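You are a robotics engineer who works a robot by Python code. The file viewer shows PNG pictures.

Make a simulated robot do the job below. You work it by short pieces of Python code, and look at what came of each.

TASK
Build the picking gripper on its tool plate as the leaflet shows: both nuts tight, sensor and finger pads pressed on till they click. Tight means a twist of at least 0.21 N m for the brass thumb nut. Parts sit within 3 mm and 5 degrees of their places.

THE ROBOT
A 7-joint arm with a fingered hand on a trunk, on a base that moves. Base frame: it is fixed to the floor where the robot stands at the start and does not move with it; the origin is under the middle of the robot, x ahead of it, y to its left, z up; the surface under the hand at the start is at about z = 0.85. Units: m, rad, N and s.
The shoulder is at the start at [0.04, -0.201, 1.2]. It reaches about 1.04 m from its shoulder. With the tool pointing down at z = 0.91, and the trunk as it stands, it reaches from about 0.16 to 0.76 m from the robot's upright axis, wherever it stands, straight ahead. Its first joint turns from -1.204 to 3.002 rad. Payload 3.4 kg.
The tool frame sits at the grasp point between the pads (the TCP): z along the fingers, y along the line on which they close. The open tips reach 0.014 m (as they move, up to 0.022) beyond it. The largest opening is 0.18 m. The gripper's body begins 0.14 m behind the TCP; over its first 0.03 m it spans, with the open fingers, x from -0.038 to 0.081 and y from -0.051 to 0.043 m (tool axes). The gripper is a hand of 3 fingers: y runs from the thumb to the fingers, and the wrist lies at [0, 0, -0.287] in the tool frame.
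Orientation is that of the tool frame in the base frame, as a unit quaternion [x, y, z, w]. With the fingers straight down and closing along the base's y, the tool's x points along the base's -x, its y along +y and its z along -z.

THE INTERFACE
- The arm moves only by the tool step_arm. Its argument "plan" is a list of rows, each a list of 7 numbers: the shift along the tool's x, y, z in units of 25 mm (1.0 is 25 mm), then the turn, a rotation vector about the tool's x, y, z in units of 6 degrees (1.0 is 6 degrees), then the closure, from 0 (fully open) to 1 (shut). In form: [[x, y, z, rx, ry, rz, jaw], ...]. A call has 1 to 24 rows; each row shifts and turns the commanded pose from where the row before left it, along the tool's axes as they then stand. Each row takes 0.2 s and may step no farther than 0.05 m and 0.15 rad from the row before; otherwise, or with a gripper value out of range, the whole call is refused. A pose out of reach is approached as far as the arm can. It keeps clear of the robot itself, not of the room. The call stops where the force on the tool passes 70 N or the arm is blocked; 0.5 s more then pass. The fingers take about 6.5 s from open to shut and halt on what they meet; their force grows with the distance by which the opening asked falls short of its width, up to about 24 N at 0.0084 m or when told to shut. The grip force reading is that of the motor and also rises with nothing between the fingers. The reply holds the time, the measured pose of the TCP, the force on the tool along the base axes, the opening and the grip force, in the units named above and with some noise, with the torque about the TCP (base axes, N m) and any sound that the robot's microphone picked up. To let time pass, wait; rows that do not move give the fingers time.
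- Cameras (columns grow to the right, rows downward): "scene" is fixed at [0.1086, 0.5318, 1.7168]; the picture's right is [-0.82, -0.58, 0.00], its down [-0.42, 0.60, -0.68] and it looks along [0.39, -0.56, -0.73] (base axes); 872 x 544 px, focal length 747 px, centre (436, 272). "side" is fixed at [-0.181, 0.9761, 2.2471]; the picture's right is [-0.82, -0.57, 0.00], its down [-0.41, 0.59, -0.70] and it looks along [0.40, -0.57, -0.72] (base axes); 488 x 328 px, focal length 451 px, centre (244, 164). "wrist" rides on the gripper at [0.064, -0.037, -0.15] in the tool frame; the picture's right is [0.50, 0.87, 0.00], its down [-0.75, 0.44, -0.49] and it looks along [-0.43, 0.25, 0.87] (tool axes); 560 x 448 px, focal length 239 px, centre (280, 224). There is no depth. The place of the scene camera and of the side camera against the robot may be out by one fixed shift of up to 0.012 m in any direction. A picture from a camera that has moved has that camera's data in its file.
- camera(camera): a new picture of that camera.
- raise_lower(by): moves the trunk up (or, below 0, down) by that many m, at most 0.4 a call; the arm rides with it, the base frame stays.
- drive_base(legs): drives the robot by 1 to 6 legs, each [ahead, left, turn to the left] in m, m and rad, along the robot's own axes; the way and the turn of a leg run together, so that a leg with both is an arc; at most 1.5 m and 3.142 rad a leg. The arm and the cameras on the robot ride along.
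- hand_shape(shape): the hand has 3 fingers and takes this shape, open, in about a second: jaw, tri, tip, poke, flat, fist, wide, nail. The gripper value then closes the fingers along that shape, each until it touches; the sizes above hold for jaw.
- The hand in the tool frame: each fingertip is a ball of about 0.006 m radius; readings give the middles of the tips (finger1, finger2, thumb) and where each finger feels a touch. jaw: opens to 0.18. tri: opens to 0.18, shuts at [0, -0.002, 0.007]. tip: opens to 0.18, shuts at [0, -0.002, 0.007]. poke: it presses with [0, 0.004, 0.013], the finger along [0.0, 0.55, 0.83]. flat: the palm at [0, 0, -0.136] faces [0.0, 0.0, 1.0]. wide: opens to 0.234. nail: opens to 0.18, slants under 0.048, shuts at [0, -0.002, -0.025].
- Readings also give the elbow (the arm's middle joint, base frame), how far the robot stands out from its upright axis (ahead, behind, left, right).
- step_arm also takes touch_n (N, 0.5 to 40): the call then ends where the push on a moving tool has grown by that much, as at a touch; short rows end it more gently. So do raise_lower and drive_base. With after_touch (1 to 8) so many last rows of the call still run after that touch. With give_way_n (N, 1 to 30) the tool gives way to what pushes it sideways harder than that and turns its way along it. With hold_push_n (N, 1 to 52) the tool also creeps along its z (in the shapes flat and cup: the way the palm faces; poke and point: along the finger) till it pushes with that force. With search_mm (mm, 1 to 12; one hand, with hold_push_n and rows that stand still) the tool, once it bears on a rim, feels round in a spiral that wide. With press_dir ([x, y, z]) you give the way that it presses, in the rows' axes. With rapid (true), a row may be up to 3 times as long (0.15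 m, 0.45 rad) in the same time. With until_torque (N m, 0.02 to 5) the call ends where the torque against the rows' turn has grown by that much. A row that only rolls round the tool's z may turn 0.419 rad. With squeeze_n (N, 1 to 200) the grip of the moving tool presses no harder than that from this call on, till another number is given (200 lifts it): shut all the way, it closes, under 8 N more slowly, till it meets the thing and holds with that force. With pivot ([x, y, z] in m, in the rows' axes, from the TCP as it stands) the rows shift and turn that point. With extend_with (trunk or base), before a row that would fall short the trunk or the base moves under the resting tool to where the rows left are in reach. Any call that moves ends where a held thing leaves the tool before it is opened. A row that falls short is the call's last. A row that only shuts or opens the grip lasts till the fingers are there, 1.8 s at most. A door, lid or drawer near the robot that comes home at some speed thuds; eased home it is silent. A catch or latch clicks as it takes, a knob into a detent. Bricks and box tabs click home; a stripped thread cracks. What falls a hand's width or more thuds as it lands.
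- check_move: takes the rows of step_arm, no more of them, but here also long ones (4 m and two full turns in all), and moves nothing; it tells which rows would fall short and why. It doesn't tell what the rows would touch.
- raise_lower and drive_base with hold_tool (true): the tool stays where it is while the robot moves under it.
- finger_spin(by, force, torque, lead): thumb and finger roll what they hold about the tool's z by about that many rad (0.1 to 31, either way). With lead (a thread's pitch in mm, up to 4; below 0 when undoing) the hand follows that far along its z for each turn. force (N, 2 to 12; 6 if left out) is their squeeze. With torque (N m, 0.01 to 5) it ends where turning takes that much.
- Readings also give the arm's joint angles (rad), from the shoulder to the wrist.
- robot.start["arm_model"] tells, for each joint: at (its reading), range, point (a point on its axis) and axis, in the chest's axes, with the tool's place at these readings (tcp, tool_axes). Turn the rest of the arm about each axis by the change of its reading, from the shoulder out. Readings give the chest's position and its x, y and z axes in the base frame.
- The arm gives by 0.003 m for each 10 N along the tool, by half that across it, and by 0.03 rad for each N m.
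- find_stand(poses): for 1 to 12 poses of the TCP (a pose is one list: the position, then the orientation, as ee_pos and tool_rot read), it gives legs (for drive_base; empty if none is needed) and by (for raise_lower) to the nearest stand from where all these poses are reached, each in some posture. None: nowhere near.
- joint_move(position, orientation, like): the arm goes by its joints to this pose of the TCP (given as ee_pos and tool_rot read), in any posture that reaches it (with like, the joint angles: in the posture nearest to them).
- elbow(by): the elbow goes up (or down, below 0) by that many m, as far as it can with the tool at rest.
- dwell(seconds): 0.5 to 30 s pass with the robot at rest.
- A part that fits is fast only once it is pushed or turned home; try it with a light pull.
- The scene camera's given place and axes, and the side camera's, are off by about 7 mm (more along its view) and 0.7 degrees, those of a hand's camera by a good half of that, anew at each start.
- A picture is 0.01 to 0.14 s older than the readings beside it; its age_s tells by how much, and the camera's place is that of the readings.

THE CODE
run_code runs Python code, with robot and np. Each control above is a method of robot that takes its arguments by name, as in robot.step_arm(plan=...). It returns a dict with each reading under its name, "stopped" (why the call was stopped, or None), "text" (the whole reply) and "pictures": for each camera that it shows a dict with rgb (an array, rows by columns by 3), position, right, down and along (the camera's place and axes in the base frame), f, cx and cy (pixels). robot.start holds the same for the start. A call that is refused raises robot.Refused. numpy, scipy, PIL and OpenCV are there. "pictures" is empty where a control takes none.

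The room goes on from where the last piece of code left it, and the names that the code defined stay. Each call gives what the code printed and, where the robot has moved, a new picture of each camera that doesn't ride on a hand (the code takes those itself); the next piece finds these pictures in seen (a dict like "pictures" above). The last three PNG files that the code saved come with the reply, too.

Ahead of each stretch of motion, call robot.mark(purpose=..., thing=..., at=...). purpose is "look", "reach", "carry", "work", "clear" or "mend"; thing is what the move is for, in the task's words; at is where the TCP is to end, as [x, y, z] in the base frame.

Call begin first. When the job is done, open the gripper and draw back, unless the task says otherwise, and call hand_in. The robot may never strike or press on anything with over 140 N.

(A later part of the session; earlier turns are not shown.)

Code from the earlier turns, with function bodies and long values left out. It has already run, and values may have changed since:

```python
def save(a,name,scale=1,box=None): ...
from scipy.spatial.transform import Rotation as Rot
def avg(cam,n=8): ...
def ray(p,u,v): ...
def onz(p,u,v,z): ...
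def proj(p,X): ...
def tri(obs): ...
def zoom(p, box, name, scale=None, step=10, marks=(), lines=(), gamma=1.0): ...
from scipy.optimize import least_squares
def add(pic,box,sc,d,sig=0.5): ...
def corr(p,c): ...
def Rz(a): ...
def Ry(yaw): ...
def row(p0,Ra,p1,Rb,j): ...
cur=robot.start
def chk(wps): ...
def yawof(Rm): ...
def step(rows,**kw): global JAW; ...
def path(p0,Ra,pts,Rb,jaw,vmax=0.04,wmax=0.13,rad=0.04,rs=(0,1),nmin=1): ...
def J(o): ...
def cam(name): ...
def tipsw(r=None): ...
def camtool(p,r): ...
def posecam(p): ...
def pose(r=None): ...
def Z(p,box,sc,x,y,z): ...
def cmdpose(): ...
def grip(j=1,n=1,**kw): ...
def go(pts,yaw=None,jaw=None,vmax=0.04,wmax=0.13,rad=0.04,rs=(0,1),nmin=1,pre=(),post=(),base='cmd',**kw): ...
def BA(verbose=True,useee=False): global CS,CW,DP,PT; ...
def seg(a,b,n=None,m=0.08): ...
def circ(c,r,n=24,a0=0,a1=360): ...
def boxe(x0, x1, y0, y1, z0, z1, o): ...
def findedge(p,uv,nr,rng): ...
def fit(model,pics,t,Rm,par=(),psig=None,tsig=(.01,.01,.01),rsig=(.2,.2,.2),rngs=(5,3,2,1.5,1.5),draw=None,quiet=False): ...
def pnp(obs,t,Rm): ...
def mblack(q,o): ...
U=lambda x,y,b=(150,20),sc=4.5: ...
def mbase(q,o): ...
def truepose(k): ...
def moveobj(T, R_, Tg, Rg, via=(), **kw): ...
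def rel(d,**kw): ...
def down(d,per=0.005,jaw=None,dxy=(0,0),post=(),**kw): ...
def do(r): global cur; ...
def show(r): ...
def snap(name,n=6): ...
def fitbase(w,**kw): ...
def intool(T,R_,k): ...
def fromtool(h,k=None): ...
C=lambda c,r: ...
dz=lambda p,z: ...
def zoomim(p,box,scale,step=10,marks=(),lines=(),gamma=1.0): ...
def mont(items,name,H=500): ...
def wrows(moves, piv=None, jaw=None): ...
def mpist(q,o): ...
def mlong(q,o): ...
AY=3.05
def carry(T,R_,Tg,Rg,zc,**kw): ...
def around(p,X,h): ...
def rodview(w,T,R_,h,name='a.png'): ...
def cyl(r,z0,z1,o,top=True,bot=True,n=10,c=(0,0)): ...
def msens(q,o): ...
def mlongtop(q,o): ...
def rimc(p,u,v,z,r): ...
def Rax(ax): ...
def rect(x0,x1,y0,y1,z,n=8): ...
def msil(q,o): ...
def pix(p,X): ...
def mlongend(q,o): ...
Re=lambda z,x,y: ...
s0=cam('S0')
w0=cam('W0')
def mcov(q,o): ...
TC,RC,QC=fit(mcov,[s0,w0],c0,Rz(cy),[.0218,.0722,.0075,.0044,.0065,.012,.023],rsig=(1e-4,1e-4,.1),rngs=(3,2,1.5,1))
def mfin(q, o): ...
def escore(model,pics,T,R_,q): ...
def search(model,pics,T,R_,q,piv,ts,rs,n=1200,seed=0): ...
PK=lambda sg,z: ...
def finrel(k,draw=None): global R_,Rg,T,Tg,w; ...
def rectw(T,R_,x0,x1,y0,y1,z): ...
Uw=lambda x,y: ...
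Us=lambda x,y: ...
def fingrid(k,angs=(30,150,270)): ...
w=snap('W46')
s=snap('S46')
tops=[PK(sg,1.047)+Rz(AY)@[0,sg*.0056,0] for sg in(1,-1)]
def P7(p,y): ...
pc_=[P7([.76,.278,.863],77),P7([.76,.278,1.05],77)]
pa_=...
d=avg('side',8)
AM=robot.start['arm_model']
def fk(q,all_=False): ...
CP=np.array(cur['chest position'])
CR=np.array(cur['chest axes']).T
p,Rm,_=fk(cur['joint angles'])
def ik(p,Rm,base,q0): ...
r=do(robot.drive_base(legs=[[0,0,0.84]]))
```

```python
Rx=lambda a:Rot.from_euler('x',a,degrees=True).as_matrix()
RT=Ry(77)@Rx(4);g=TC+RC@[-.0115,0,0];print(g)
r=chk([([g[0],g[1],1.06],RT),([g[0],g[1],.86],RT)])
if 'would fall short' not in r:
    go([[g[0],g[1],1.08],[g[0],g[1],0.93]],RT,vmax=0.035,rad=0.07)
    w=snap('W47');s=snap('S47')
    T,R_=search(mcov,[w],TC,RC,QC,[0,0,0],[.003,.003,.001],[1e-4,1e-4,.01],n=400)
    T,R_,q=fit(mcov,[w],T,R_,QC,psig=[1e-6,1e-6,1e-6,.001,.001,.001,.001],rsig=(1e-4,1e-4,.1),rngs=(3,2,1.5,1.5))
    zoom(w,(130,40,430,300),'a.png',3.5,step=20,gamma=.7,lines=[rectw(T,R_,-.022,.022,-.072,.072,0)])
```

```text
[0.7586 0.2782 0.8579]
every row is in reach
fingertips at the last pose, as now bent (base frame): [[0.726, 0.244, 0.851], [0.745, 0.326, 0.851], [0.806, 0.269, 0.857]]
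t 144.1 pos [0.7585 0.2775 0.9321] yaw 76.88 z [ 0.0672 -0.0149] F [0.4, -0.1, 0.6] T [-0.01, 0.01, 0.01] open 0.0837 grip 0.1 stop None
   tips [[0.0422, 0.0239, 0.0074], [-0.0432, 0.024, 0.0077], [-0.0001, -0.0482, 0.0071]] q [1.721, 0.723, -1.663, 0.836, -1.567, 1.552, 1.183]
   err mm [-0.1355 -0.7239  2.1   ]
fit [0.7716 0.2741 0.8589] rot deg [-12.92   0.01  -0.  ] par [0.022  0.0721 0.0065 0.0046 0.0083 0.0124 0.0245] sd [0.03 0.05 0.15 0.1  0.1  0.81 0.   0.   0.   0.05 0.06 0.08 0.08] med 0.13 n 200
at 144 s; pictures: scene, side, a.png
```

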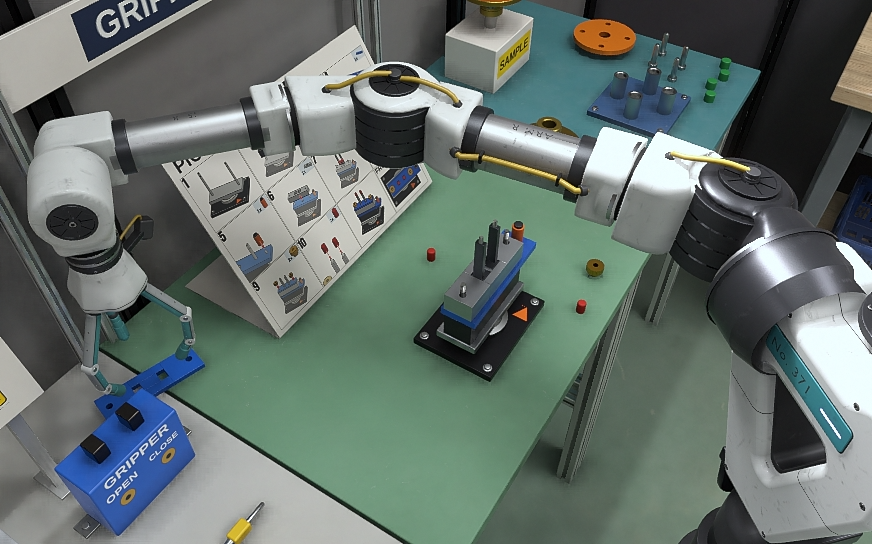

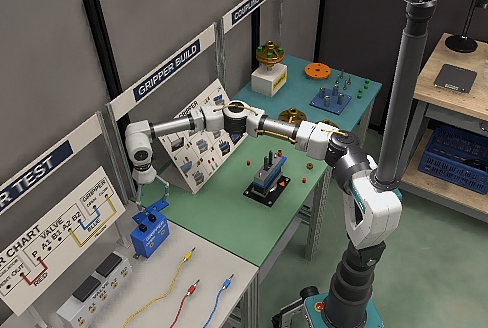

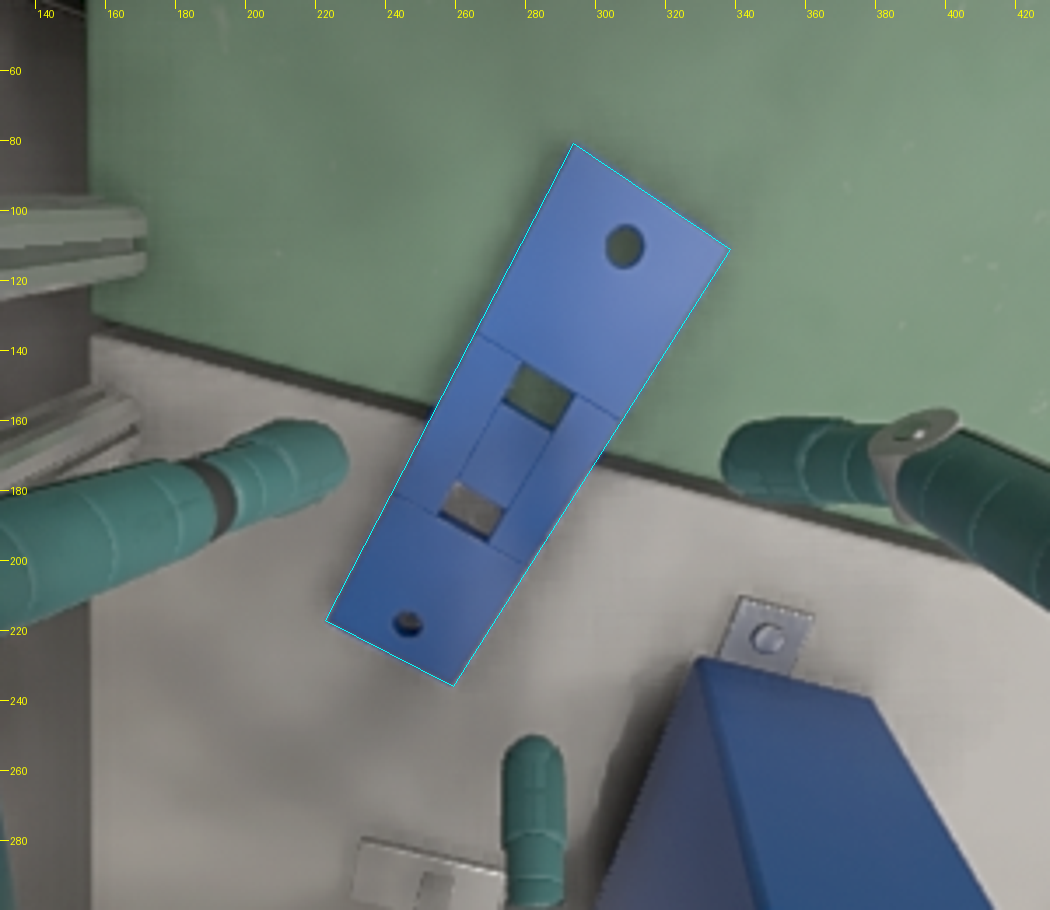

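```python
QC=q.copy();TC2,RC2=T,R_
g=T+R_@[-.0105,0.0008,0]
go([g[0],g[1],0.869],Ry(77)@Rx(0.4),J(0.08),vmax=0.02)
r=step(wrows([(0,0,-.0015)]*8),touch_n=4)
print(cmdpose()[0],tipsw())
w=snap('W48')
T,R_,q=fit(mcov,[w],TC2,RC2,QC,psig=[1e-6]*7,rsig=(1e-4,1e-4,.1));print(intool(T,R_,'W48')[0],escore(mcov,[w],T,R_,QC))
```

```text
t 145.7 pos [0.7624 0.278  0.8694] yaw 76.73 z [ 0.0066 -0.001 ] F [0.1, -0.7, 0.7] T [-0.01, 0.0, -0.05] open 0.0796 grip 0.0 stop None
   tips [[0.0394, 0.023, 0.0064], [-0.0401, 0.0232, 0.0069], [0.0, -0.0462, 0.0071]] q [1.614, 0.696, -1.644, 0.733, -1.527, 1.489, 1.108]
   err mm [0.8433 0.803  0.4   ]
t 147.6 pos [0.7618 0.2774 0.8646] yaw 76.79 z [ 0.0072 -0.0011] F [-0.1, -0.5, 2.4] T [-0.05, 0.02, 0.03] open 0.08 grip 0.1 stop stopped in row 7: the force on the tool changed by as much as was asked; the commanded pose now lies on the row's line, as far along as the tool got
   tips [[0.0394, 0.023, 0.0064], [-0.0401, 0.0232, 0.0069], [0.0, -0.0462, 0.0071]] q [1.606, 0.693, -1.642, 0.728, -1.527, 1.482, 1.107]
    touch : [[0.04, 0.0248, 0.014], [-0.04, 0.0251, 0.014], None]
[0.7616 0.2774 0.8638] [[0.7304 0.2443 0.858 ]
 [0.7484 0.3217 0.8576]
 [0.8068 0.2668 0.8578]]
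fit [0.7721 0.2747 0.8573] rot deg [-12.86   0.01  -0.  ] par [0.022  0.0721 0.0065 0.0046 0.0083 0.0124 0.0245] sd [0.02 0.03 0.08 0.1  0.1  0.52 0.   0.   0.   0.   0.   0.   0.  ] med 0.19 n 246
[ 0.0003 -0.0106  0.0073] 4.620636765342419
at 148 s; pictures: scene, side
```

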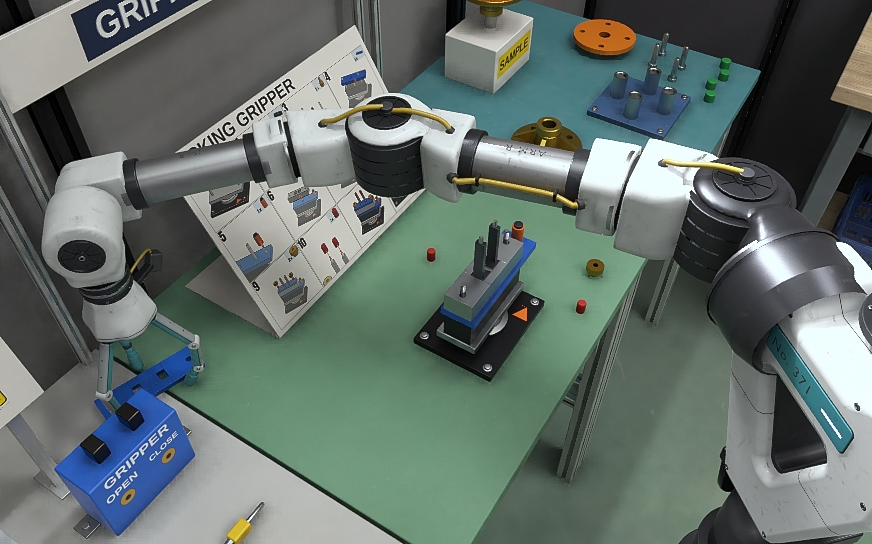

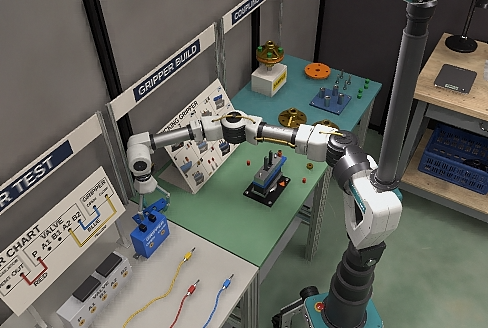

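```python
r=step([[0,0,0.0015/.025,0,0,0,J(0.068)],[0,0,0,0,0,0,J(0.062)],[0,0,0,.8/6,0,0,J(0.057)],[0,0,0,.9/6,0,0,J(0.052)],[0,0,0,0,0,0,J(0.052)]],pivot=[0,-0.038,0.0074])
print(tipsw())
w=snap('W49')
T,R_,q=fit(mcov,[w],T,R_,QC,psig=[1e-6]*7,draw='a.png');print(intool(T,R_,'W49')[0])
```

```text
t 149.7 pos [0.7614 0.2783 0.862 ] yaw 76.97 z [ 0.0293 -0.0045] F [-0.2, 0.9, 3.0] T [-0.02, 0.08, 0.01] open 0.0561 grip 11.4 stop None
   tips [[0.0235, 0.0181, 0.0052], [-0.0233, 0.0182, 0.0045], [-0.0007, -0.0362, 0.0063]] q [1.609, 0.703, -1.651, 0.764, -1.546, 1.466, 1.134]
    touch : [[0.0229, 0.0155, 0.0098], [-0.0231, 0.0156, 0.0089], [-0.0001, -0.0306, 0.007]]
[[0.7386 0.2595 0.8562]
 [0.7491 0.3051 0.857 ]
 [0.797  0.2708 0.8568]]
fit [0.7704 0.2758 0.8552] rot deg [-12.94   0.73   0.47] par [0.022  0.0721 0.0065 0.0046 0.0083 0.0124 0.0245] sd [0.03 0.05 0.13 2.23 5.6  0.53 0.   0.   0.   0.   0.   0.   0.  ] med 0.23 n 245
[ 0.0004 -0.0091  0.007 ]
at 150 s; pictures: scene, side, a.png
```

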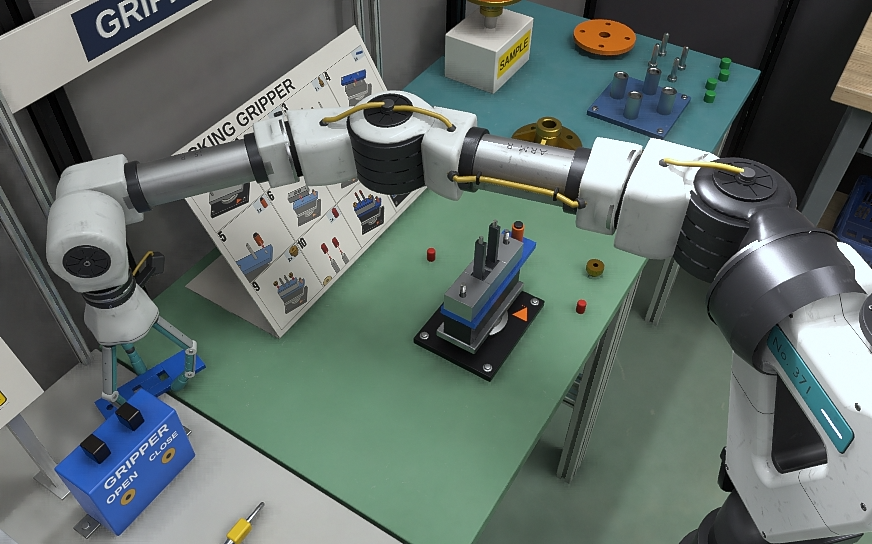

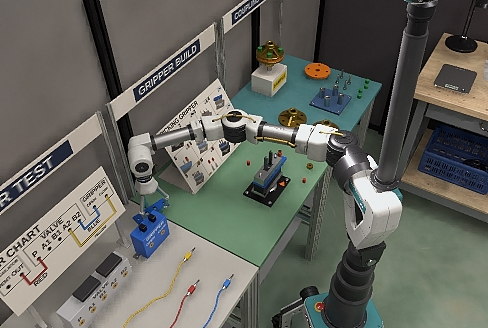

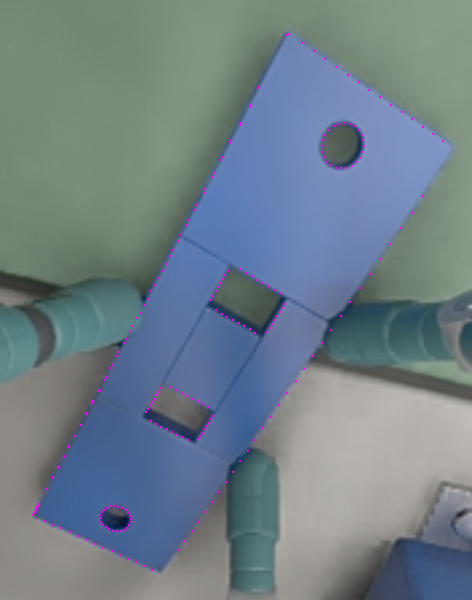

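```python
r=step([[0,0,0,1./6,0,0,J(0.047)],[0,0,0,1./6,0,0,J(0.043)],[0,0,0,0,0,0,J(0.043)],[0,0,0,0,0,0,J(0.043)]],pivot=[0,-0.037,0.007])
print(tipsw())
w=snap('W50')
T,R_,q=fit(mcov,[w],T,R_,QC,psig=[1e-6]*7,draw='a.png');HC=intool(T,R_,'W50');print(HC[0]);print((tipsw()-T)@R_)
```

```text
t 151.1 pos [0.761  0.2781 0.8625] yaw 76.84 z [ 0.0659 -0.0115] F [-0.1, 0.9, 3.4] T [0.01, 0.0, 0.04] open 0.0458 grip 9.6 stop None
   tips [[0.008, 0.0171, 0.0028], [-0.0083, 0.0169, 0.0036], [0.0001, -0.0345, 0.0071]] q [1.614, 0.717, -1.663, 0.817, -1.574, 1.447, 1.175]
    mean force : [-0.17, 0.66, 2.22]
    touch : [[0.0084, 0.0131, 0.0029], [-0.0074, 0.0128, 0.0028], [0.0002, -0.0314, 0.0076]]
[[0.7428 0.2742 0.8585]
 [0.7467 0.29   0.8578]
 [0.795  0.2701 0.8577]]
fit [0.7697 0.2757 0.8578] rot deg [-13.14   0.23  -0.44] par [0.022  0.0721 0.0065 0.0046 0.0083 0.0124 0.0245] sd [0.03 0.04 0.11 2.16 5.39 0.53 0.   0.   0.   0.   0.   0.   0.  ] med 0.17 n 242
[ 0.0004 -0.0087  0.0052]
[[-0.0259 -0.0076  0.0009]
 [-0.0256  0.0087  0.0001]
 [ 0.0259  0.0003 -0.0003]]
at 151 s; pictures: scene, side, a.png
```

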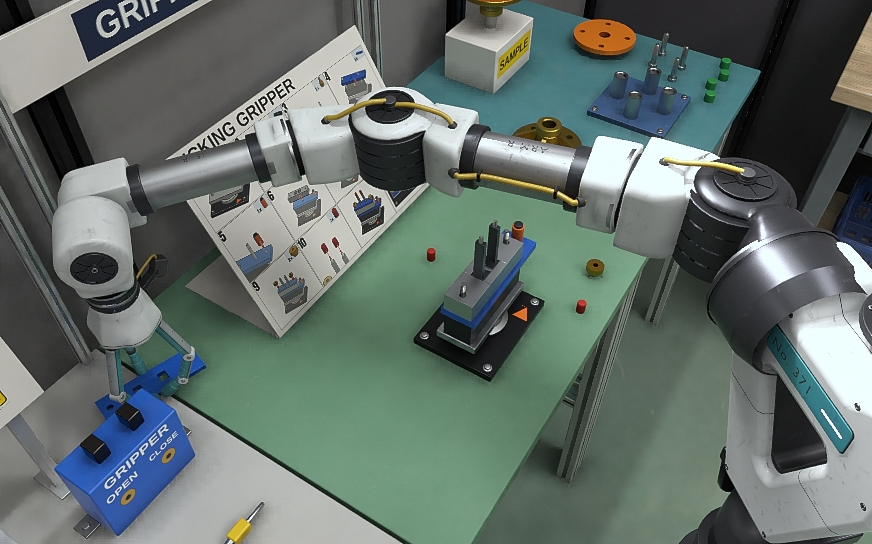

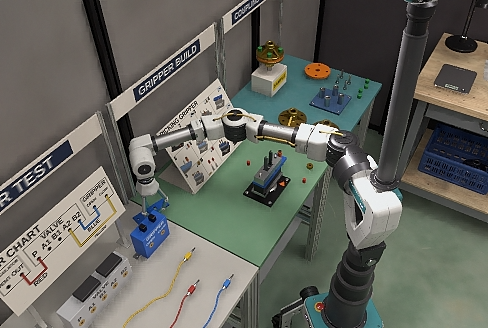

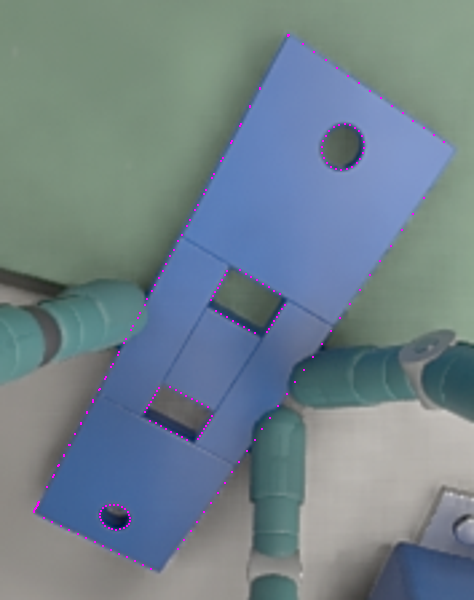

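```python
robot.mark(purpose='carry',thing='blue cover plate',at=[0.449,-0.085,0.985])
r=step(wrows([(0,0,.002),(0,0,.004),(0,0,.006),(0,0,.006),(0,0,.004),(0,0,0),(0,0,0)]))
w=snap('W51')
T,R_,q=fit(mcov,[w],*fromtool(HC),QC,psig=[1e-6]*7,draw='a.png');HC=intool(T,R_,'W51');print(HC[0]);print((tipsw()-T)@R_)
```

```text
t 153.1 pos [0.7602 0.278  0.882 ] yaw 76.84 z [ 0.0651 -0.0121] F [0.3, 0.2, -1.5] T [0.01, -0.01, -0.01] open 0.0459 grip 11.8 stop None
   tips [[0.0139, 0.0174, 0.0044], [-0.0133, 0.0171, 0.005], [-0.0004, -0.0326, 0.0073]] q [1.646, 0.721, -1.658, 0.827, -1.576, 1.48, 1.18]
    mean force : [0.18, -0.04, -1.05]
    touch : [[0.0148, 0.0134, 0.0114], [-0.0138, 0.0137, 0.0118], [-0.0001, -0.0289, 0.0072]]
fit [0.7678 0.2755 0.8733] rot deg [-12.42  -2.99 -12.11] par [0.022  0.0721 0.0065 0.0046 0.0083 0.0124 0.0245] sd [0.02 0.03 0.12 2.6  3.99 0.7  0.   0.   0.   0.   0.   0.   0.  ] med 0.13 n 224
[ 0.0007 -0.0074  0.0092]
[[-0.0239 -0.013   0.0084]
 [-0.0234  0.0142  0.0079]
 [ 0.0252  0.0009 -0.0019]]
at 153 s; pictures: scene, side, a.png
```

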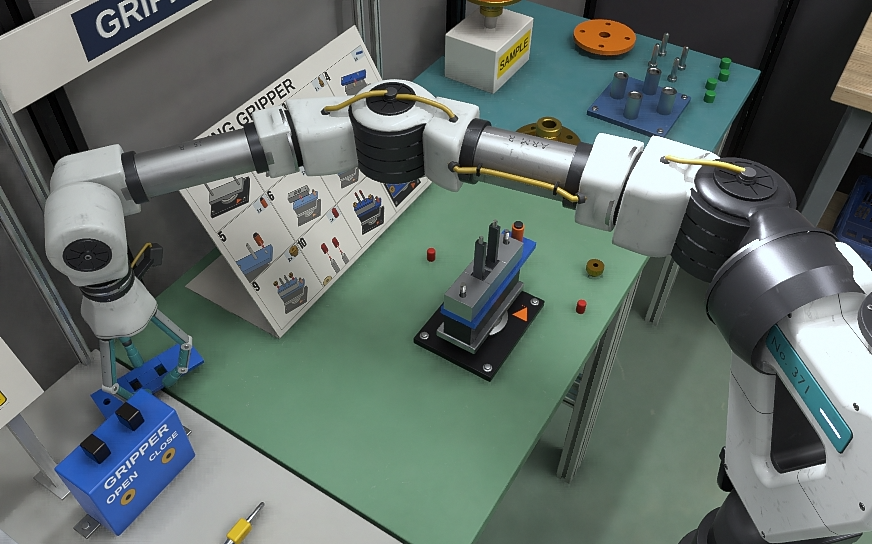

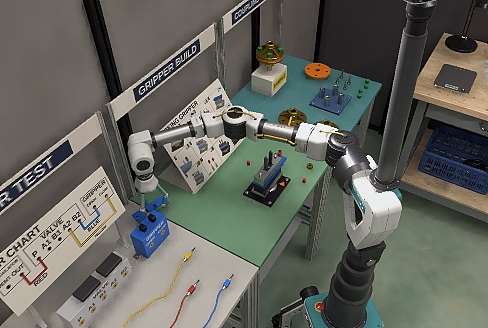

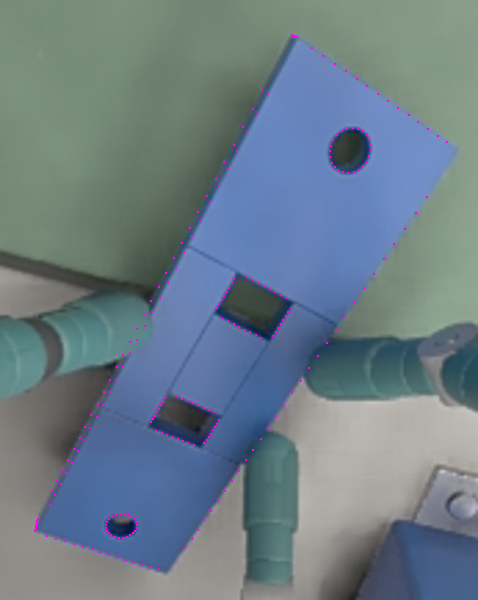

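```python
for i in range(2):
    r=do(robot.dwell(seconds=2))
    w=snap('W52')
    T,R_,q=fit(mcov,[w],*fromtool(HC),QC,psig=[1e-6]*7,rngs=(2,1.5,1.5));HC=intool(T,R_,'W52');print(HC[0]*1000,Rot.from_matrix(HC[1]).as_euler('zxy',degrees=True))
    p,Rm=pose();print(np.round((p+np.array(cur['touch'])@Rm.T-T)@R_*1000,1).tolist())
s=snap('S52')
mont([(w,(230,160,330,260),dict(gamma=.6)),(s,(85,325,215,425),dict(gamma=.6))],'a.png',600)
print(onz(cam('W47'),172,100,.85),onz(cam('W47'),172,118,.85),onz(cam('W47'),170,160,.85))
```

```text
t 155.1 pos [0.7601 0.278  0.8823] yaw 76.85 z [ 0.0654 -0.0122] F [-0.3, 0.2, -0.3] T [0.02, -0.02, -0.01] open 0.0418 grip 0.1 stop None
   tips [[0.0242, 0.0139, 0.0078], [-0.023, 0.0142, 0.0078], [-0.0003, -0.0277, 0.0078]] q [1.646, 0.721, -1.658, 0.826, -1.576, 1.48, 1.18]
    mean force : [0.04, -0.06, -0.51]
fit [0.7674 0.2756 0.8739] rot deg [-13.25  -1.22  -2.01] par [0.022  0.0721 0.0065 0.0046 0.0083 0.0124 0.0245] sd [0.05 0.04 0.16 5.54 9.5  0.83 0.   0.   0.   0.   0.   0.   0.  ] med 0.33 n 136
[ 0.6844 -7.0848  8.8618] [ -90.0874    1.575  -179.0922]
Traceback (most recent call last):
  File "code78", line 6, in <module>
    p,Rm=pose();print(np.round((p+np.array(cur['touch'])@Rm.T-T)@R_*1000,1).tolist())
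                                           ~~~^^^^^^^^^
KeyError: 'touch'
at 155 s; pictures: scene, side
```

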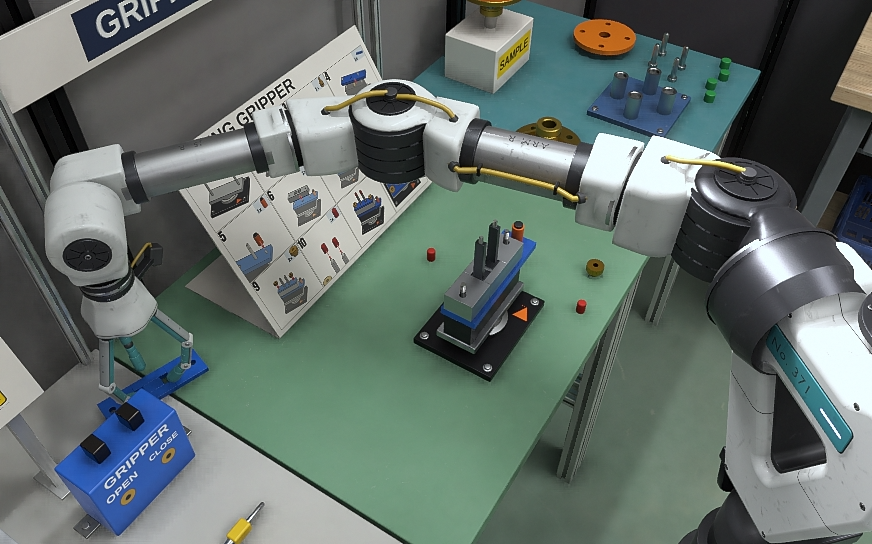

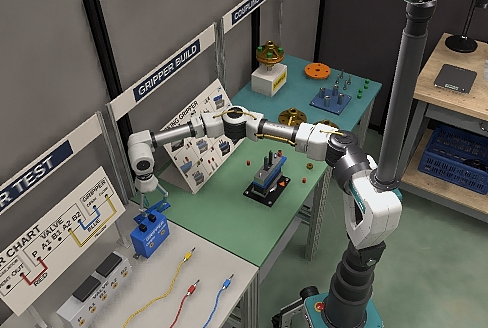

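```python
w=snap('W53')
T,R_=search(mcov,[w],TC2-[.004,0,0],RC2,QC,[0,0,0],[.004,.003,.0007],[1e-4,1e-4,.03],n=800)
TC2,RC2,q=fit(mcov,[w],T,R_,QC,psig=[1e-6]*7,rsig=(1e-4,1e-4,.1),rngs=(3,2,1.5,1.5),draw='a.png')
print(onz(cam('W47'),172,100,.85),onz(cam('W47'),172,118,.85),onz(cam('W47'),170,160,.85),onz(cam('W47'),329,228,.85))
```

```text
fit [0.7626 0.2758 0.8572] rot deg [-13.59   0.02  -0.  ] par [0.022  0.0721 0.0065 0.0046 0.0083 0.0124 0.0245] sd [0.03 0.04 0.1  0.1  0.1  0.62 0.   0.   0.   0.   0.   0.   0.  ] med 0.21 n 241
[0.8759 0.2437 0.85  ] [0.8746 0.2587 0.85  ] [0.8734 0.2984 0.85  ] [0.6956 0.3194 0.85  ]
at 155 s; pictures: a.png
```

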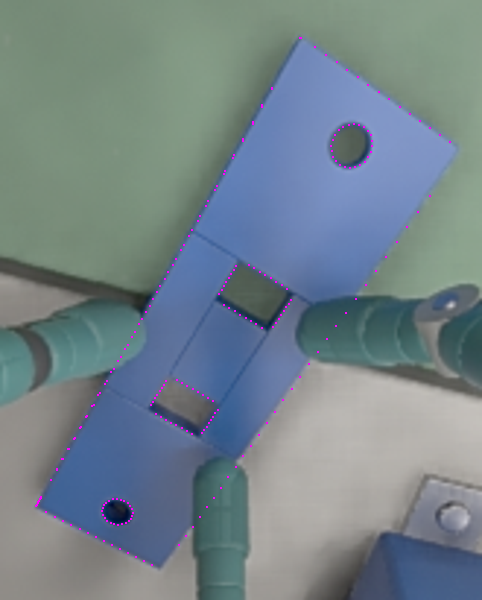

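```python
g=TC2+RC2@[-.0095,0.0005,0]
robot.mark(purpose='mend',thing='blue cover plate',at=[g[0],g[1],0.84])
go([g[0],g[1],0.895],76.4,vmax=0.01)
r=do(robot.hand_shape(shape='nail'));JAW=0
r=grip(J(0.078),2)
w=snap('W54');s=snap('S54')
mont([(w,(150,120,420,340),dict(gamma=.6,step=20)),(s,(65,265,235,425),dict(gamma=.6))],'a.png',600)
```

```text
t 155.6 pos [0.7554 0.2793 0.8903] yaw 76.94 z [ 0.0254 -0.0069] F [0.8, 0.2, -1.0] T [-0.01, 0.01, 0.03] open 0.0418 grip 0.0 stop stopped in row 2: the held thing left the tool; the commanded pose is now the measured one
   tips [[0.0242, 0.0139, 0.0078], [-0.0239, 0.0143, 0.0082], [-0.0003, -0.0277, 0.0078]] q [1.648, 0.712, -1.644, 0.794, -1.546, 1.513, 1.152]
   err mm [ 1.8674  0.7373 -4.7   ]
t 156.5 pos [0.7555 0.2788 0.8901] yaw 76.90 z [ 0.0245 -0.0068] F [-1.4, 0.3, 0.2] T [0.01, 0.01, 0.0] open 0.1795 grip 0.1 stop None
   tips [[0.082, 0.0483, 0.008], [-0.0828, 0.0475, 0.008], [-0.0003, -0.0965, 0.0068]] q [1.648, 0.714, -1.644, 0.792, -1.545, 1.513, 1.15]
t 158.8 pos [0.7555 0.2788 0.8901] yaw 76.90 z [ 0.0245 -0.0068] F [-1.0, -0.6, -0.6] T [0.05, -0.01, -0.02] open 0.0782 grip 0.0 stop None
   tips [[0.0389, 0.0231, 0.0068], [-0.0385, 0.0225, 0.0069], [0.0, -0.0444, 0.0074]] q [1.648, 0.714, -1.644, 0.792, -1.546, 1.513, 1.15]
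    mean force : [0.08, 0.05, 0.12]
at 159 s; pictures: scene, side, a.png
```

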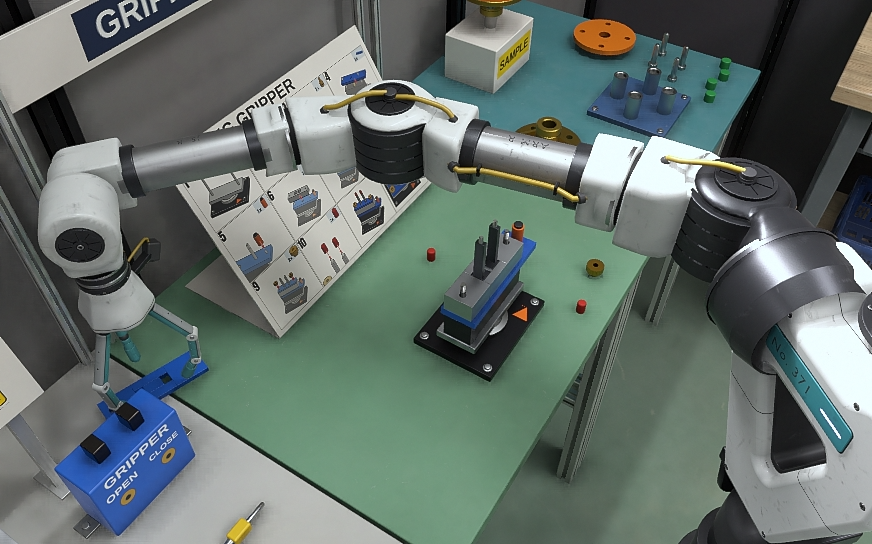

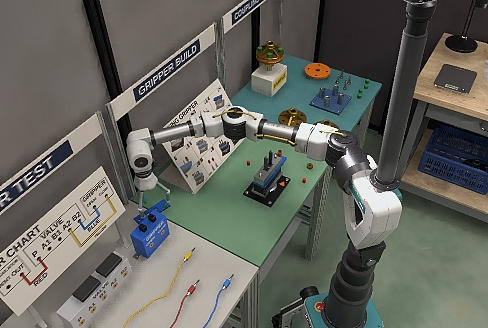

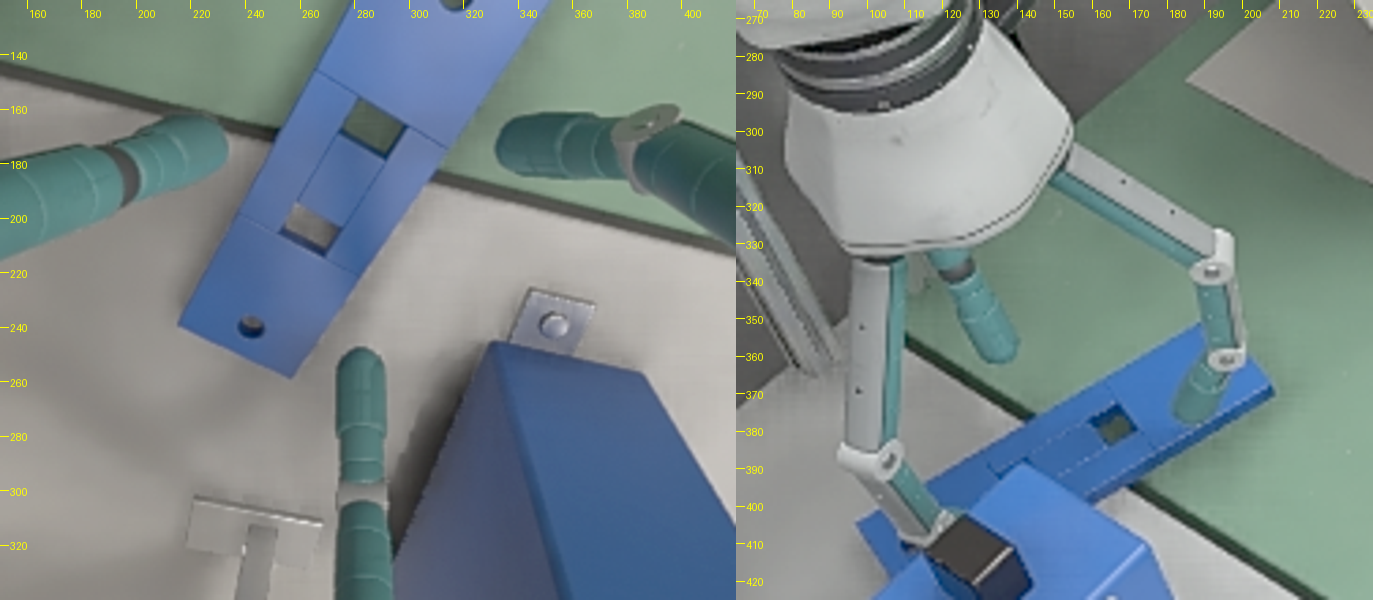

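```python
r=grip(J(0.057),1)
w=snap('W55');s=snap('S55')
mont([(w,(150,120,420,340),dict(gamma=.6,step=20)),(s,(65,265,235,425),dict(gamma=.6))],'a.png',450)
```

```text
t 160.2 pos [0.7555 0.2788 0.8901] yaw 76.90 z [ 0.0245 -0.0068] F [-0.2, -0.2, 0.9] T [0.0, 0.0, 0.02] open 0.0589 grip 0.0 stop None
   tips [[0.0269, 0.0166, -0.0108], [-0.0268, 0.0156, -0.0114], [0.0008, -0.0335, -0.0112]] q [1.648, 0.714, -1.644, 0.792, -1.545, 1.513, 1.15]
    mean force : [-0.1, -0.01, 0.21]
at 160 s; pictures: scene, side, a.png
```

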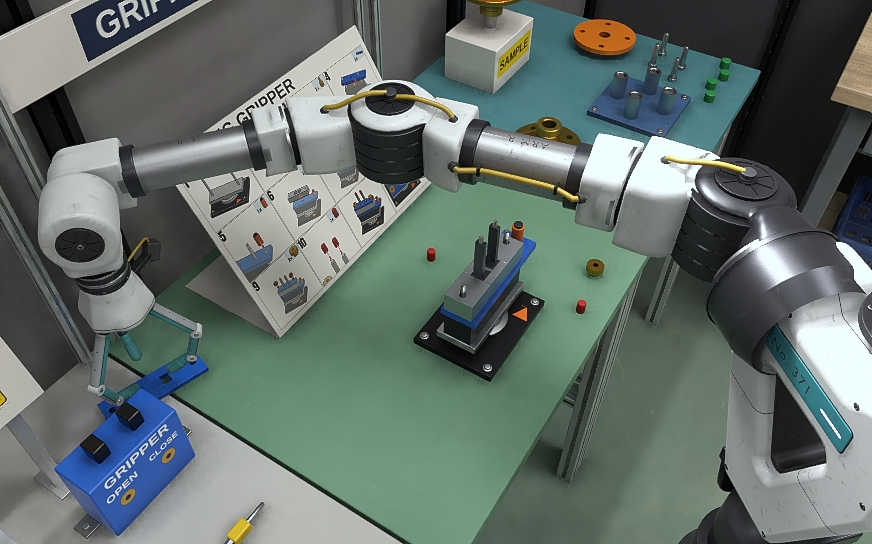

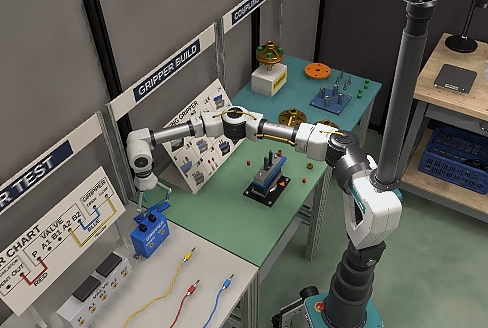

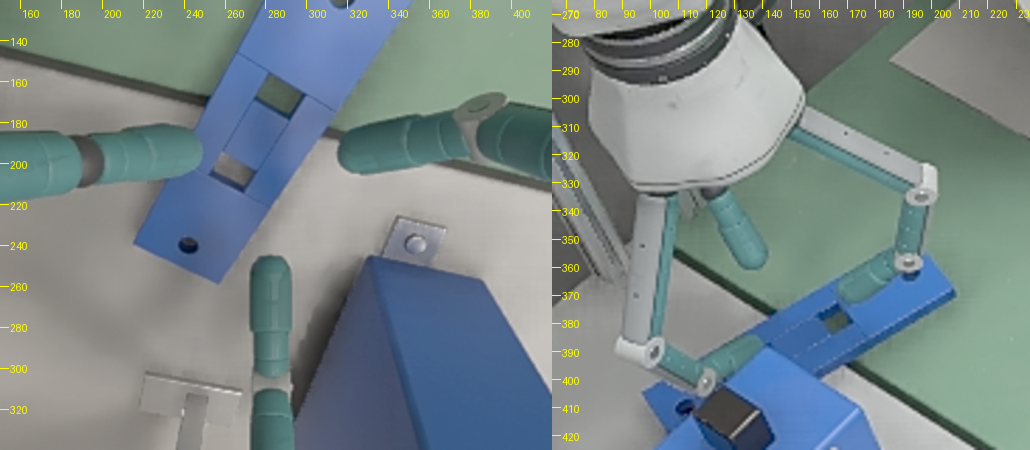

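```python
r=do(robot.hand_shape(shape='tip'));JAW=0
g=TC2+RC2@[0,-.0721+.0263,0];print(g)
robot.mark(purpose='mend',thing='blue cover plate',at=[g[0],g[1],0.864])
r=chk([([g[0],g[1],.88],30),([g[0],g[1],.863],-13.6)])
if 'would fall short' not in r:
    go([g[0],g[1],0.882],-13.6,J(0.064),wmax=0.14,rs=(0.3,1))
    w=snap('W56');s=snap('S56')
    T,R_,q=fit(mcov,[w],TC2,RC2,QC,psig=[1e-6]*7,rsig=(1e-4,1e-4,.1),rngs=(6,4,3,2,1.5,1.5),draw='a.png');print(intool(T,R_,'W56')[0])
```

```text
t 161.1 pos [0.7555 0.2788 0.8901] yaw 76.90 z [ 0.0245 -0.0068] F [0.2, 0.6, 0.6] T [0.01, 0.03, -0.01] open 0.1764 grip 0.0 stop None
   tips [[0.081, 0.046, 0.0078], [-0.0812, 0.0472, 0.0085], [0.0007, -0.0928, 0.0077]] q [1.648, 0.714, -1.644, 0.792, -1.545, 1.513, 1.15]
[0.7519 0.2313 0.8571]
every row is in reach
fingertips at the last pose, as now bent (base frame): [[0.685, 0.296, 0.855], [0.842, 0.258, 0.855], [0.731, 0.141, 0.855]]
t 167.1 pos [0.7503 0.2326 0.8814] yaw -13.67 z [-0.0062 -0.0058] F [-0.9, 0.7, 0.3] T [0.01, 0.01, 0.01] open 0.064 grip 0.0 stop None
   tips [[0.0332, 0.0191, 0.0078], [-0.0328, 0.0191, 0.0068], [-0.001, -0.0389, 0.0064]] q [1.627, 0.841, -1.621, 0.934, -1.548, 1.52, 2.744]
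   err mm [-1.5914  1.2734 -0.6   ]
fit [0.7617 0.2775 0.857 ] rot deg [-13.46   0.02  -0.  ] par [0.022  0.0721 0.0065 0.0046 0.0083 0.0124 0.0245] sd [0.04 0.04 0.09 0.1  0.1  0.61 0.   0.   0.   0.   0.   0.   0.  ] med 0.14 n 259
[-0.0006  0.0465  0.0241]
at 167 s; pictures: scene, side, a.png
```

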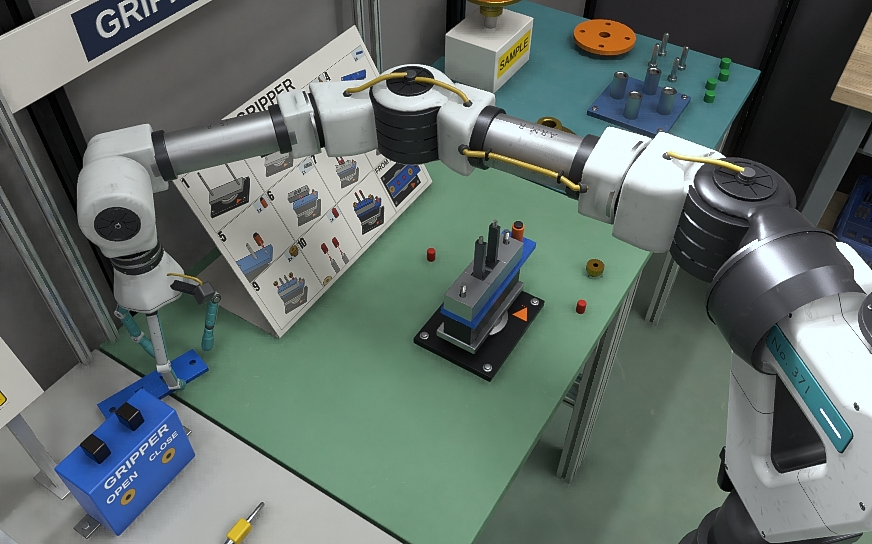

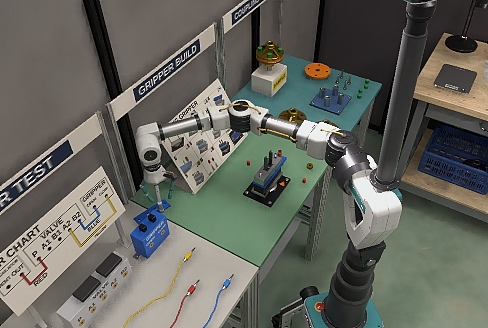

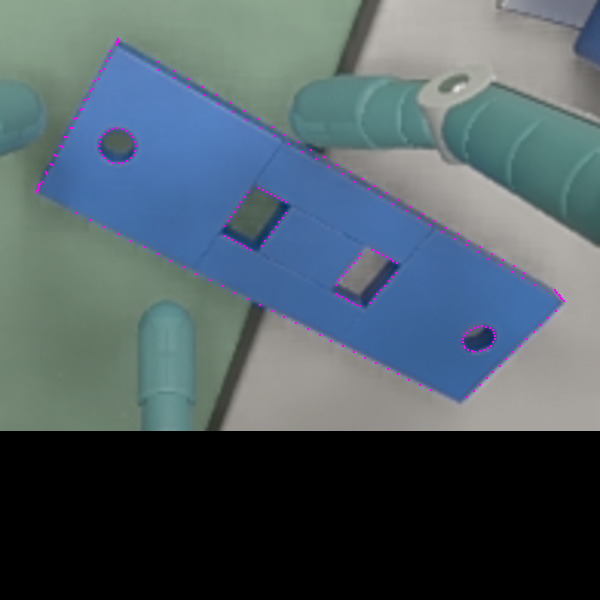

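```python
r=step(wrows([(0,0,-.005)]*3+[(0,0,-.0015)]*6+[(0,0,-.0005)]),touch_n=4,after_touch=1)
r=grip(J(0.046),2)
def covchk(k,draw='a.png'):
    global T,R_,HC,w
    w=snap(k)
    T,R_,q=fit(mcov,[w],T,R_,QC,psig=[1e-6]*7,draw=draw);HC=intool(T,R_,k);print('in tool',HC[0]*1000,Rot.from_matrix(HC[1]).as_euler('zxy',degrees=True));print('tips',np.round((tipsw()-T)@R_*1000,1).tolist())
covchk('W57')
```

```text
t 170.1 pos [0.751  0.2326 0.8649] yaw -13.71 z [-0.0041 -0.0025] F [0.3, 0.2, 2.7] T [0.02, -0.05, -0.04] open 0.0639 grip 0.1 stop None
   tips [[0.0332, 0.0191, 0.0078], [-0.0328, 0.0191, 0.0068], [-0.001, -0.0389, 0.0064]] q [1.599, 0.841, -1.62, 0.93, -1.55, 1.491, 2.74]
    touch : [None, [-0.0342, 0.0199, 0.0154], None]
    a touch in row 8; it went on from row 10 : 
t 171.7 pos [0.7511 0.231  0.8632] yaw -13.62 z [-0.0037 -0.0026] F [-1.1, -0.6, 0.8] T [0.02, -0.04, 0.0] open 0.0483 grip 6.5 stop None
   tips [[0.0252, 0.0128, 0.006], [-0.0279, 0.0138, 0.0067], [-0.0001, -0.0273, 0.0059]] q [1.597, 0.843, -1.62, 0.932, -1.55, 1.489, 2.742]
    mean force : [0.17, 0.02, 1.6]
    touch : [[0.0212, 0.0126, 0.0075], [-0.023, 0.0154, 0.0081], [0.0003, -0.0218, 0.0064]]
fit [0.7626 0.2796 0.8567] rot deg [-13.12   0.1    0.66] par [0.022  0.0721 0.0065 0.0046 0.0083 0.0124 0.0245] sd [0.06 0.05 0.14 1.64 3.99 0.84 0.   0.   0.   0.   0.   0.   0.  ] med 0.15 n 253
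in tool [ 0.261  49.9441  6.3043] [   0.4957    0.1405 -179.5033]
tips [[-25.3, -36.9, 0.2], [27.8, -36.4, -0.1], [-0.3, -77.2, 0.6]]
at 172 s; pictures: scene, side, a.png
```

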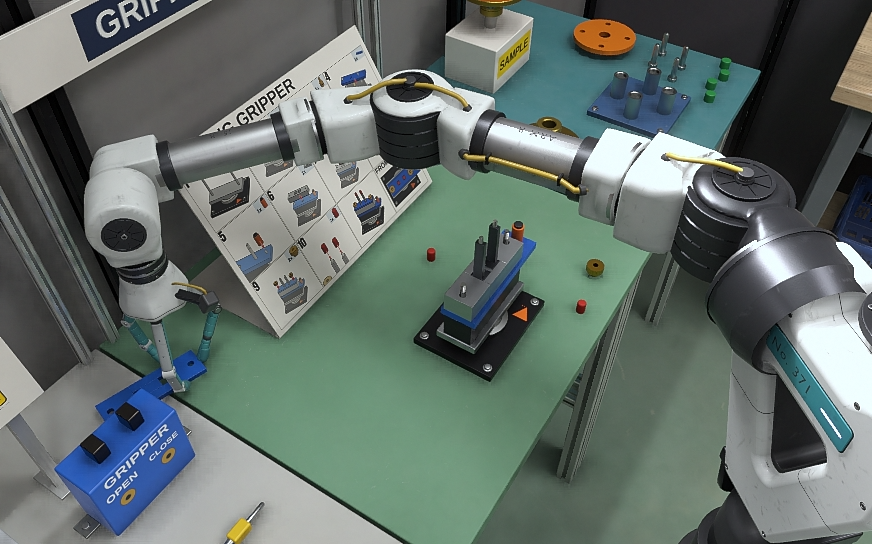

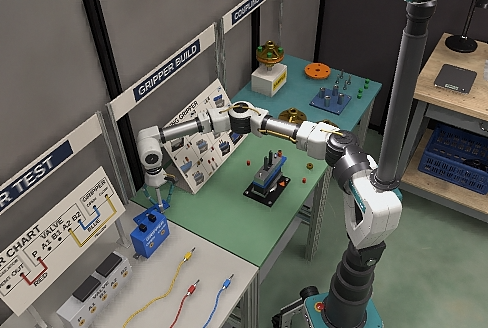

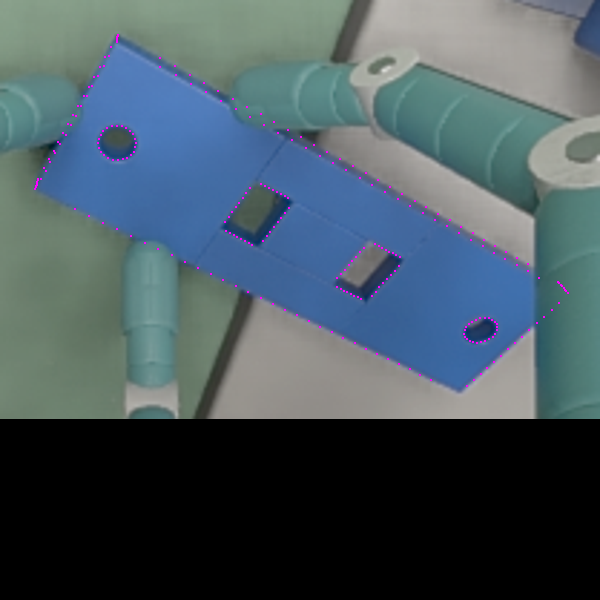

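```python
r=step([[0,0,.0007/.025,0,0,0,J(0.0428)],[0,0,0,0,0,0,J(0.0428)],[0,0,0,0,0,0,J(0.0428)]])
covchk('W58',None)
r=step(wrows([(0,0,.002),(0,0,.004),(0,0,.004),(0,0,.002),(0,0,0),(0,0,0),(0,0,0)]))
T,R_=search(mcov,[snap('W59')],*fromtool(HC),QC,[0,-.05,0],[.001,.001,.003],[.07,.03,.01],n=600)
covchk('W59')
```

```text
t 172.7 pos [0.7511 0.2312 0.8633] yaw -13.61 z [-0.0029 -0.0023] F [0.4, 0.6, 0.5] T [0.05, -0.08, 0.01] open 0.0465 grip 11.1 stop None
   tips [[0.0254, 0.0137, 0.0067], [-0.0251, 0.0146, 0.0077], [0.0002, -0.0249, 0.0066]] q [1.597, 0.843, -1.62, 0.934, -1.552, 1.489, 2.742]
    mean force : [-0.24, -0.29, 1.09]
    touch : [[0.0208, 0.0141, 0.0066], [-0.0228, 0.0148, 0.008], [-0.0001, -0.0211, 0.0066]]
fit [0.763  0.2808 0.8568] rot deg [-13.21   0.04   0.61] par [0.022  0.0721 0.0065 0.0046 0.0083 0.0124 0.0245] sd [0.07 0.05 0.14 1.69 4.21 0.84 0.   0.   0.   0.   0.   0.   0.  ] med 0.16 n 255
in tool [ 0.0874 51.0018  6.3152] [   0.4048    0.0601 -179.5303]
tips [[-25.6, -37.1, -0.6], [24.9, -36.6, -1.1], [-0.6, -75.9, -0.2]]
t 174.2 pos [0.7509 0.2319 0.8741] yaw -13.62 z [-0.0047 -0.0059] F [0.5, -0.2, -1.9] T [-0.03, 0.03, 0.0] open 0.0467 grip 11.4 stop None
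   tips [[0.0249, 0.0146, 0.0079], [-0.0264, 0.0158, 0.0069], [0.0002, -0.0249, 0.0066]] q [1.614, 0.843, -1.618, 0.932, -1.552, 1.51, 2.742]
    mean force : [-0.08, -0.16, -1.31]
    touch : [[0.0212, 0.0147, 0.0069], [-0.0226, 0.0163, 0.007], [-0.0005, -0.0211, 0.0066]]
fit [0.7632 0.282  0.8649] rot deg [-13.49  -2.8    1.31] par [0.022  0.0721 0.0065 0.0046 0.0083 0.0124 0.0245] sd [0.07 0.05 0.16 1.64 4.1  0.95 0.   0.   0.   0.   0.   0.   0.  ] med 0.18 n 252
in tool [-0.1711 51.6723  8.8064] [   0.1493   -2.6422 -179.5727]
tips [[-25.2, -37.0, -1.0], [26.1, -36.0, 0.4], [-0.6, -76.6, -1.3]]
at 174 s; pictures: scene, side, a.png
```

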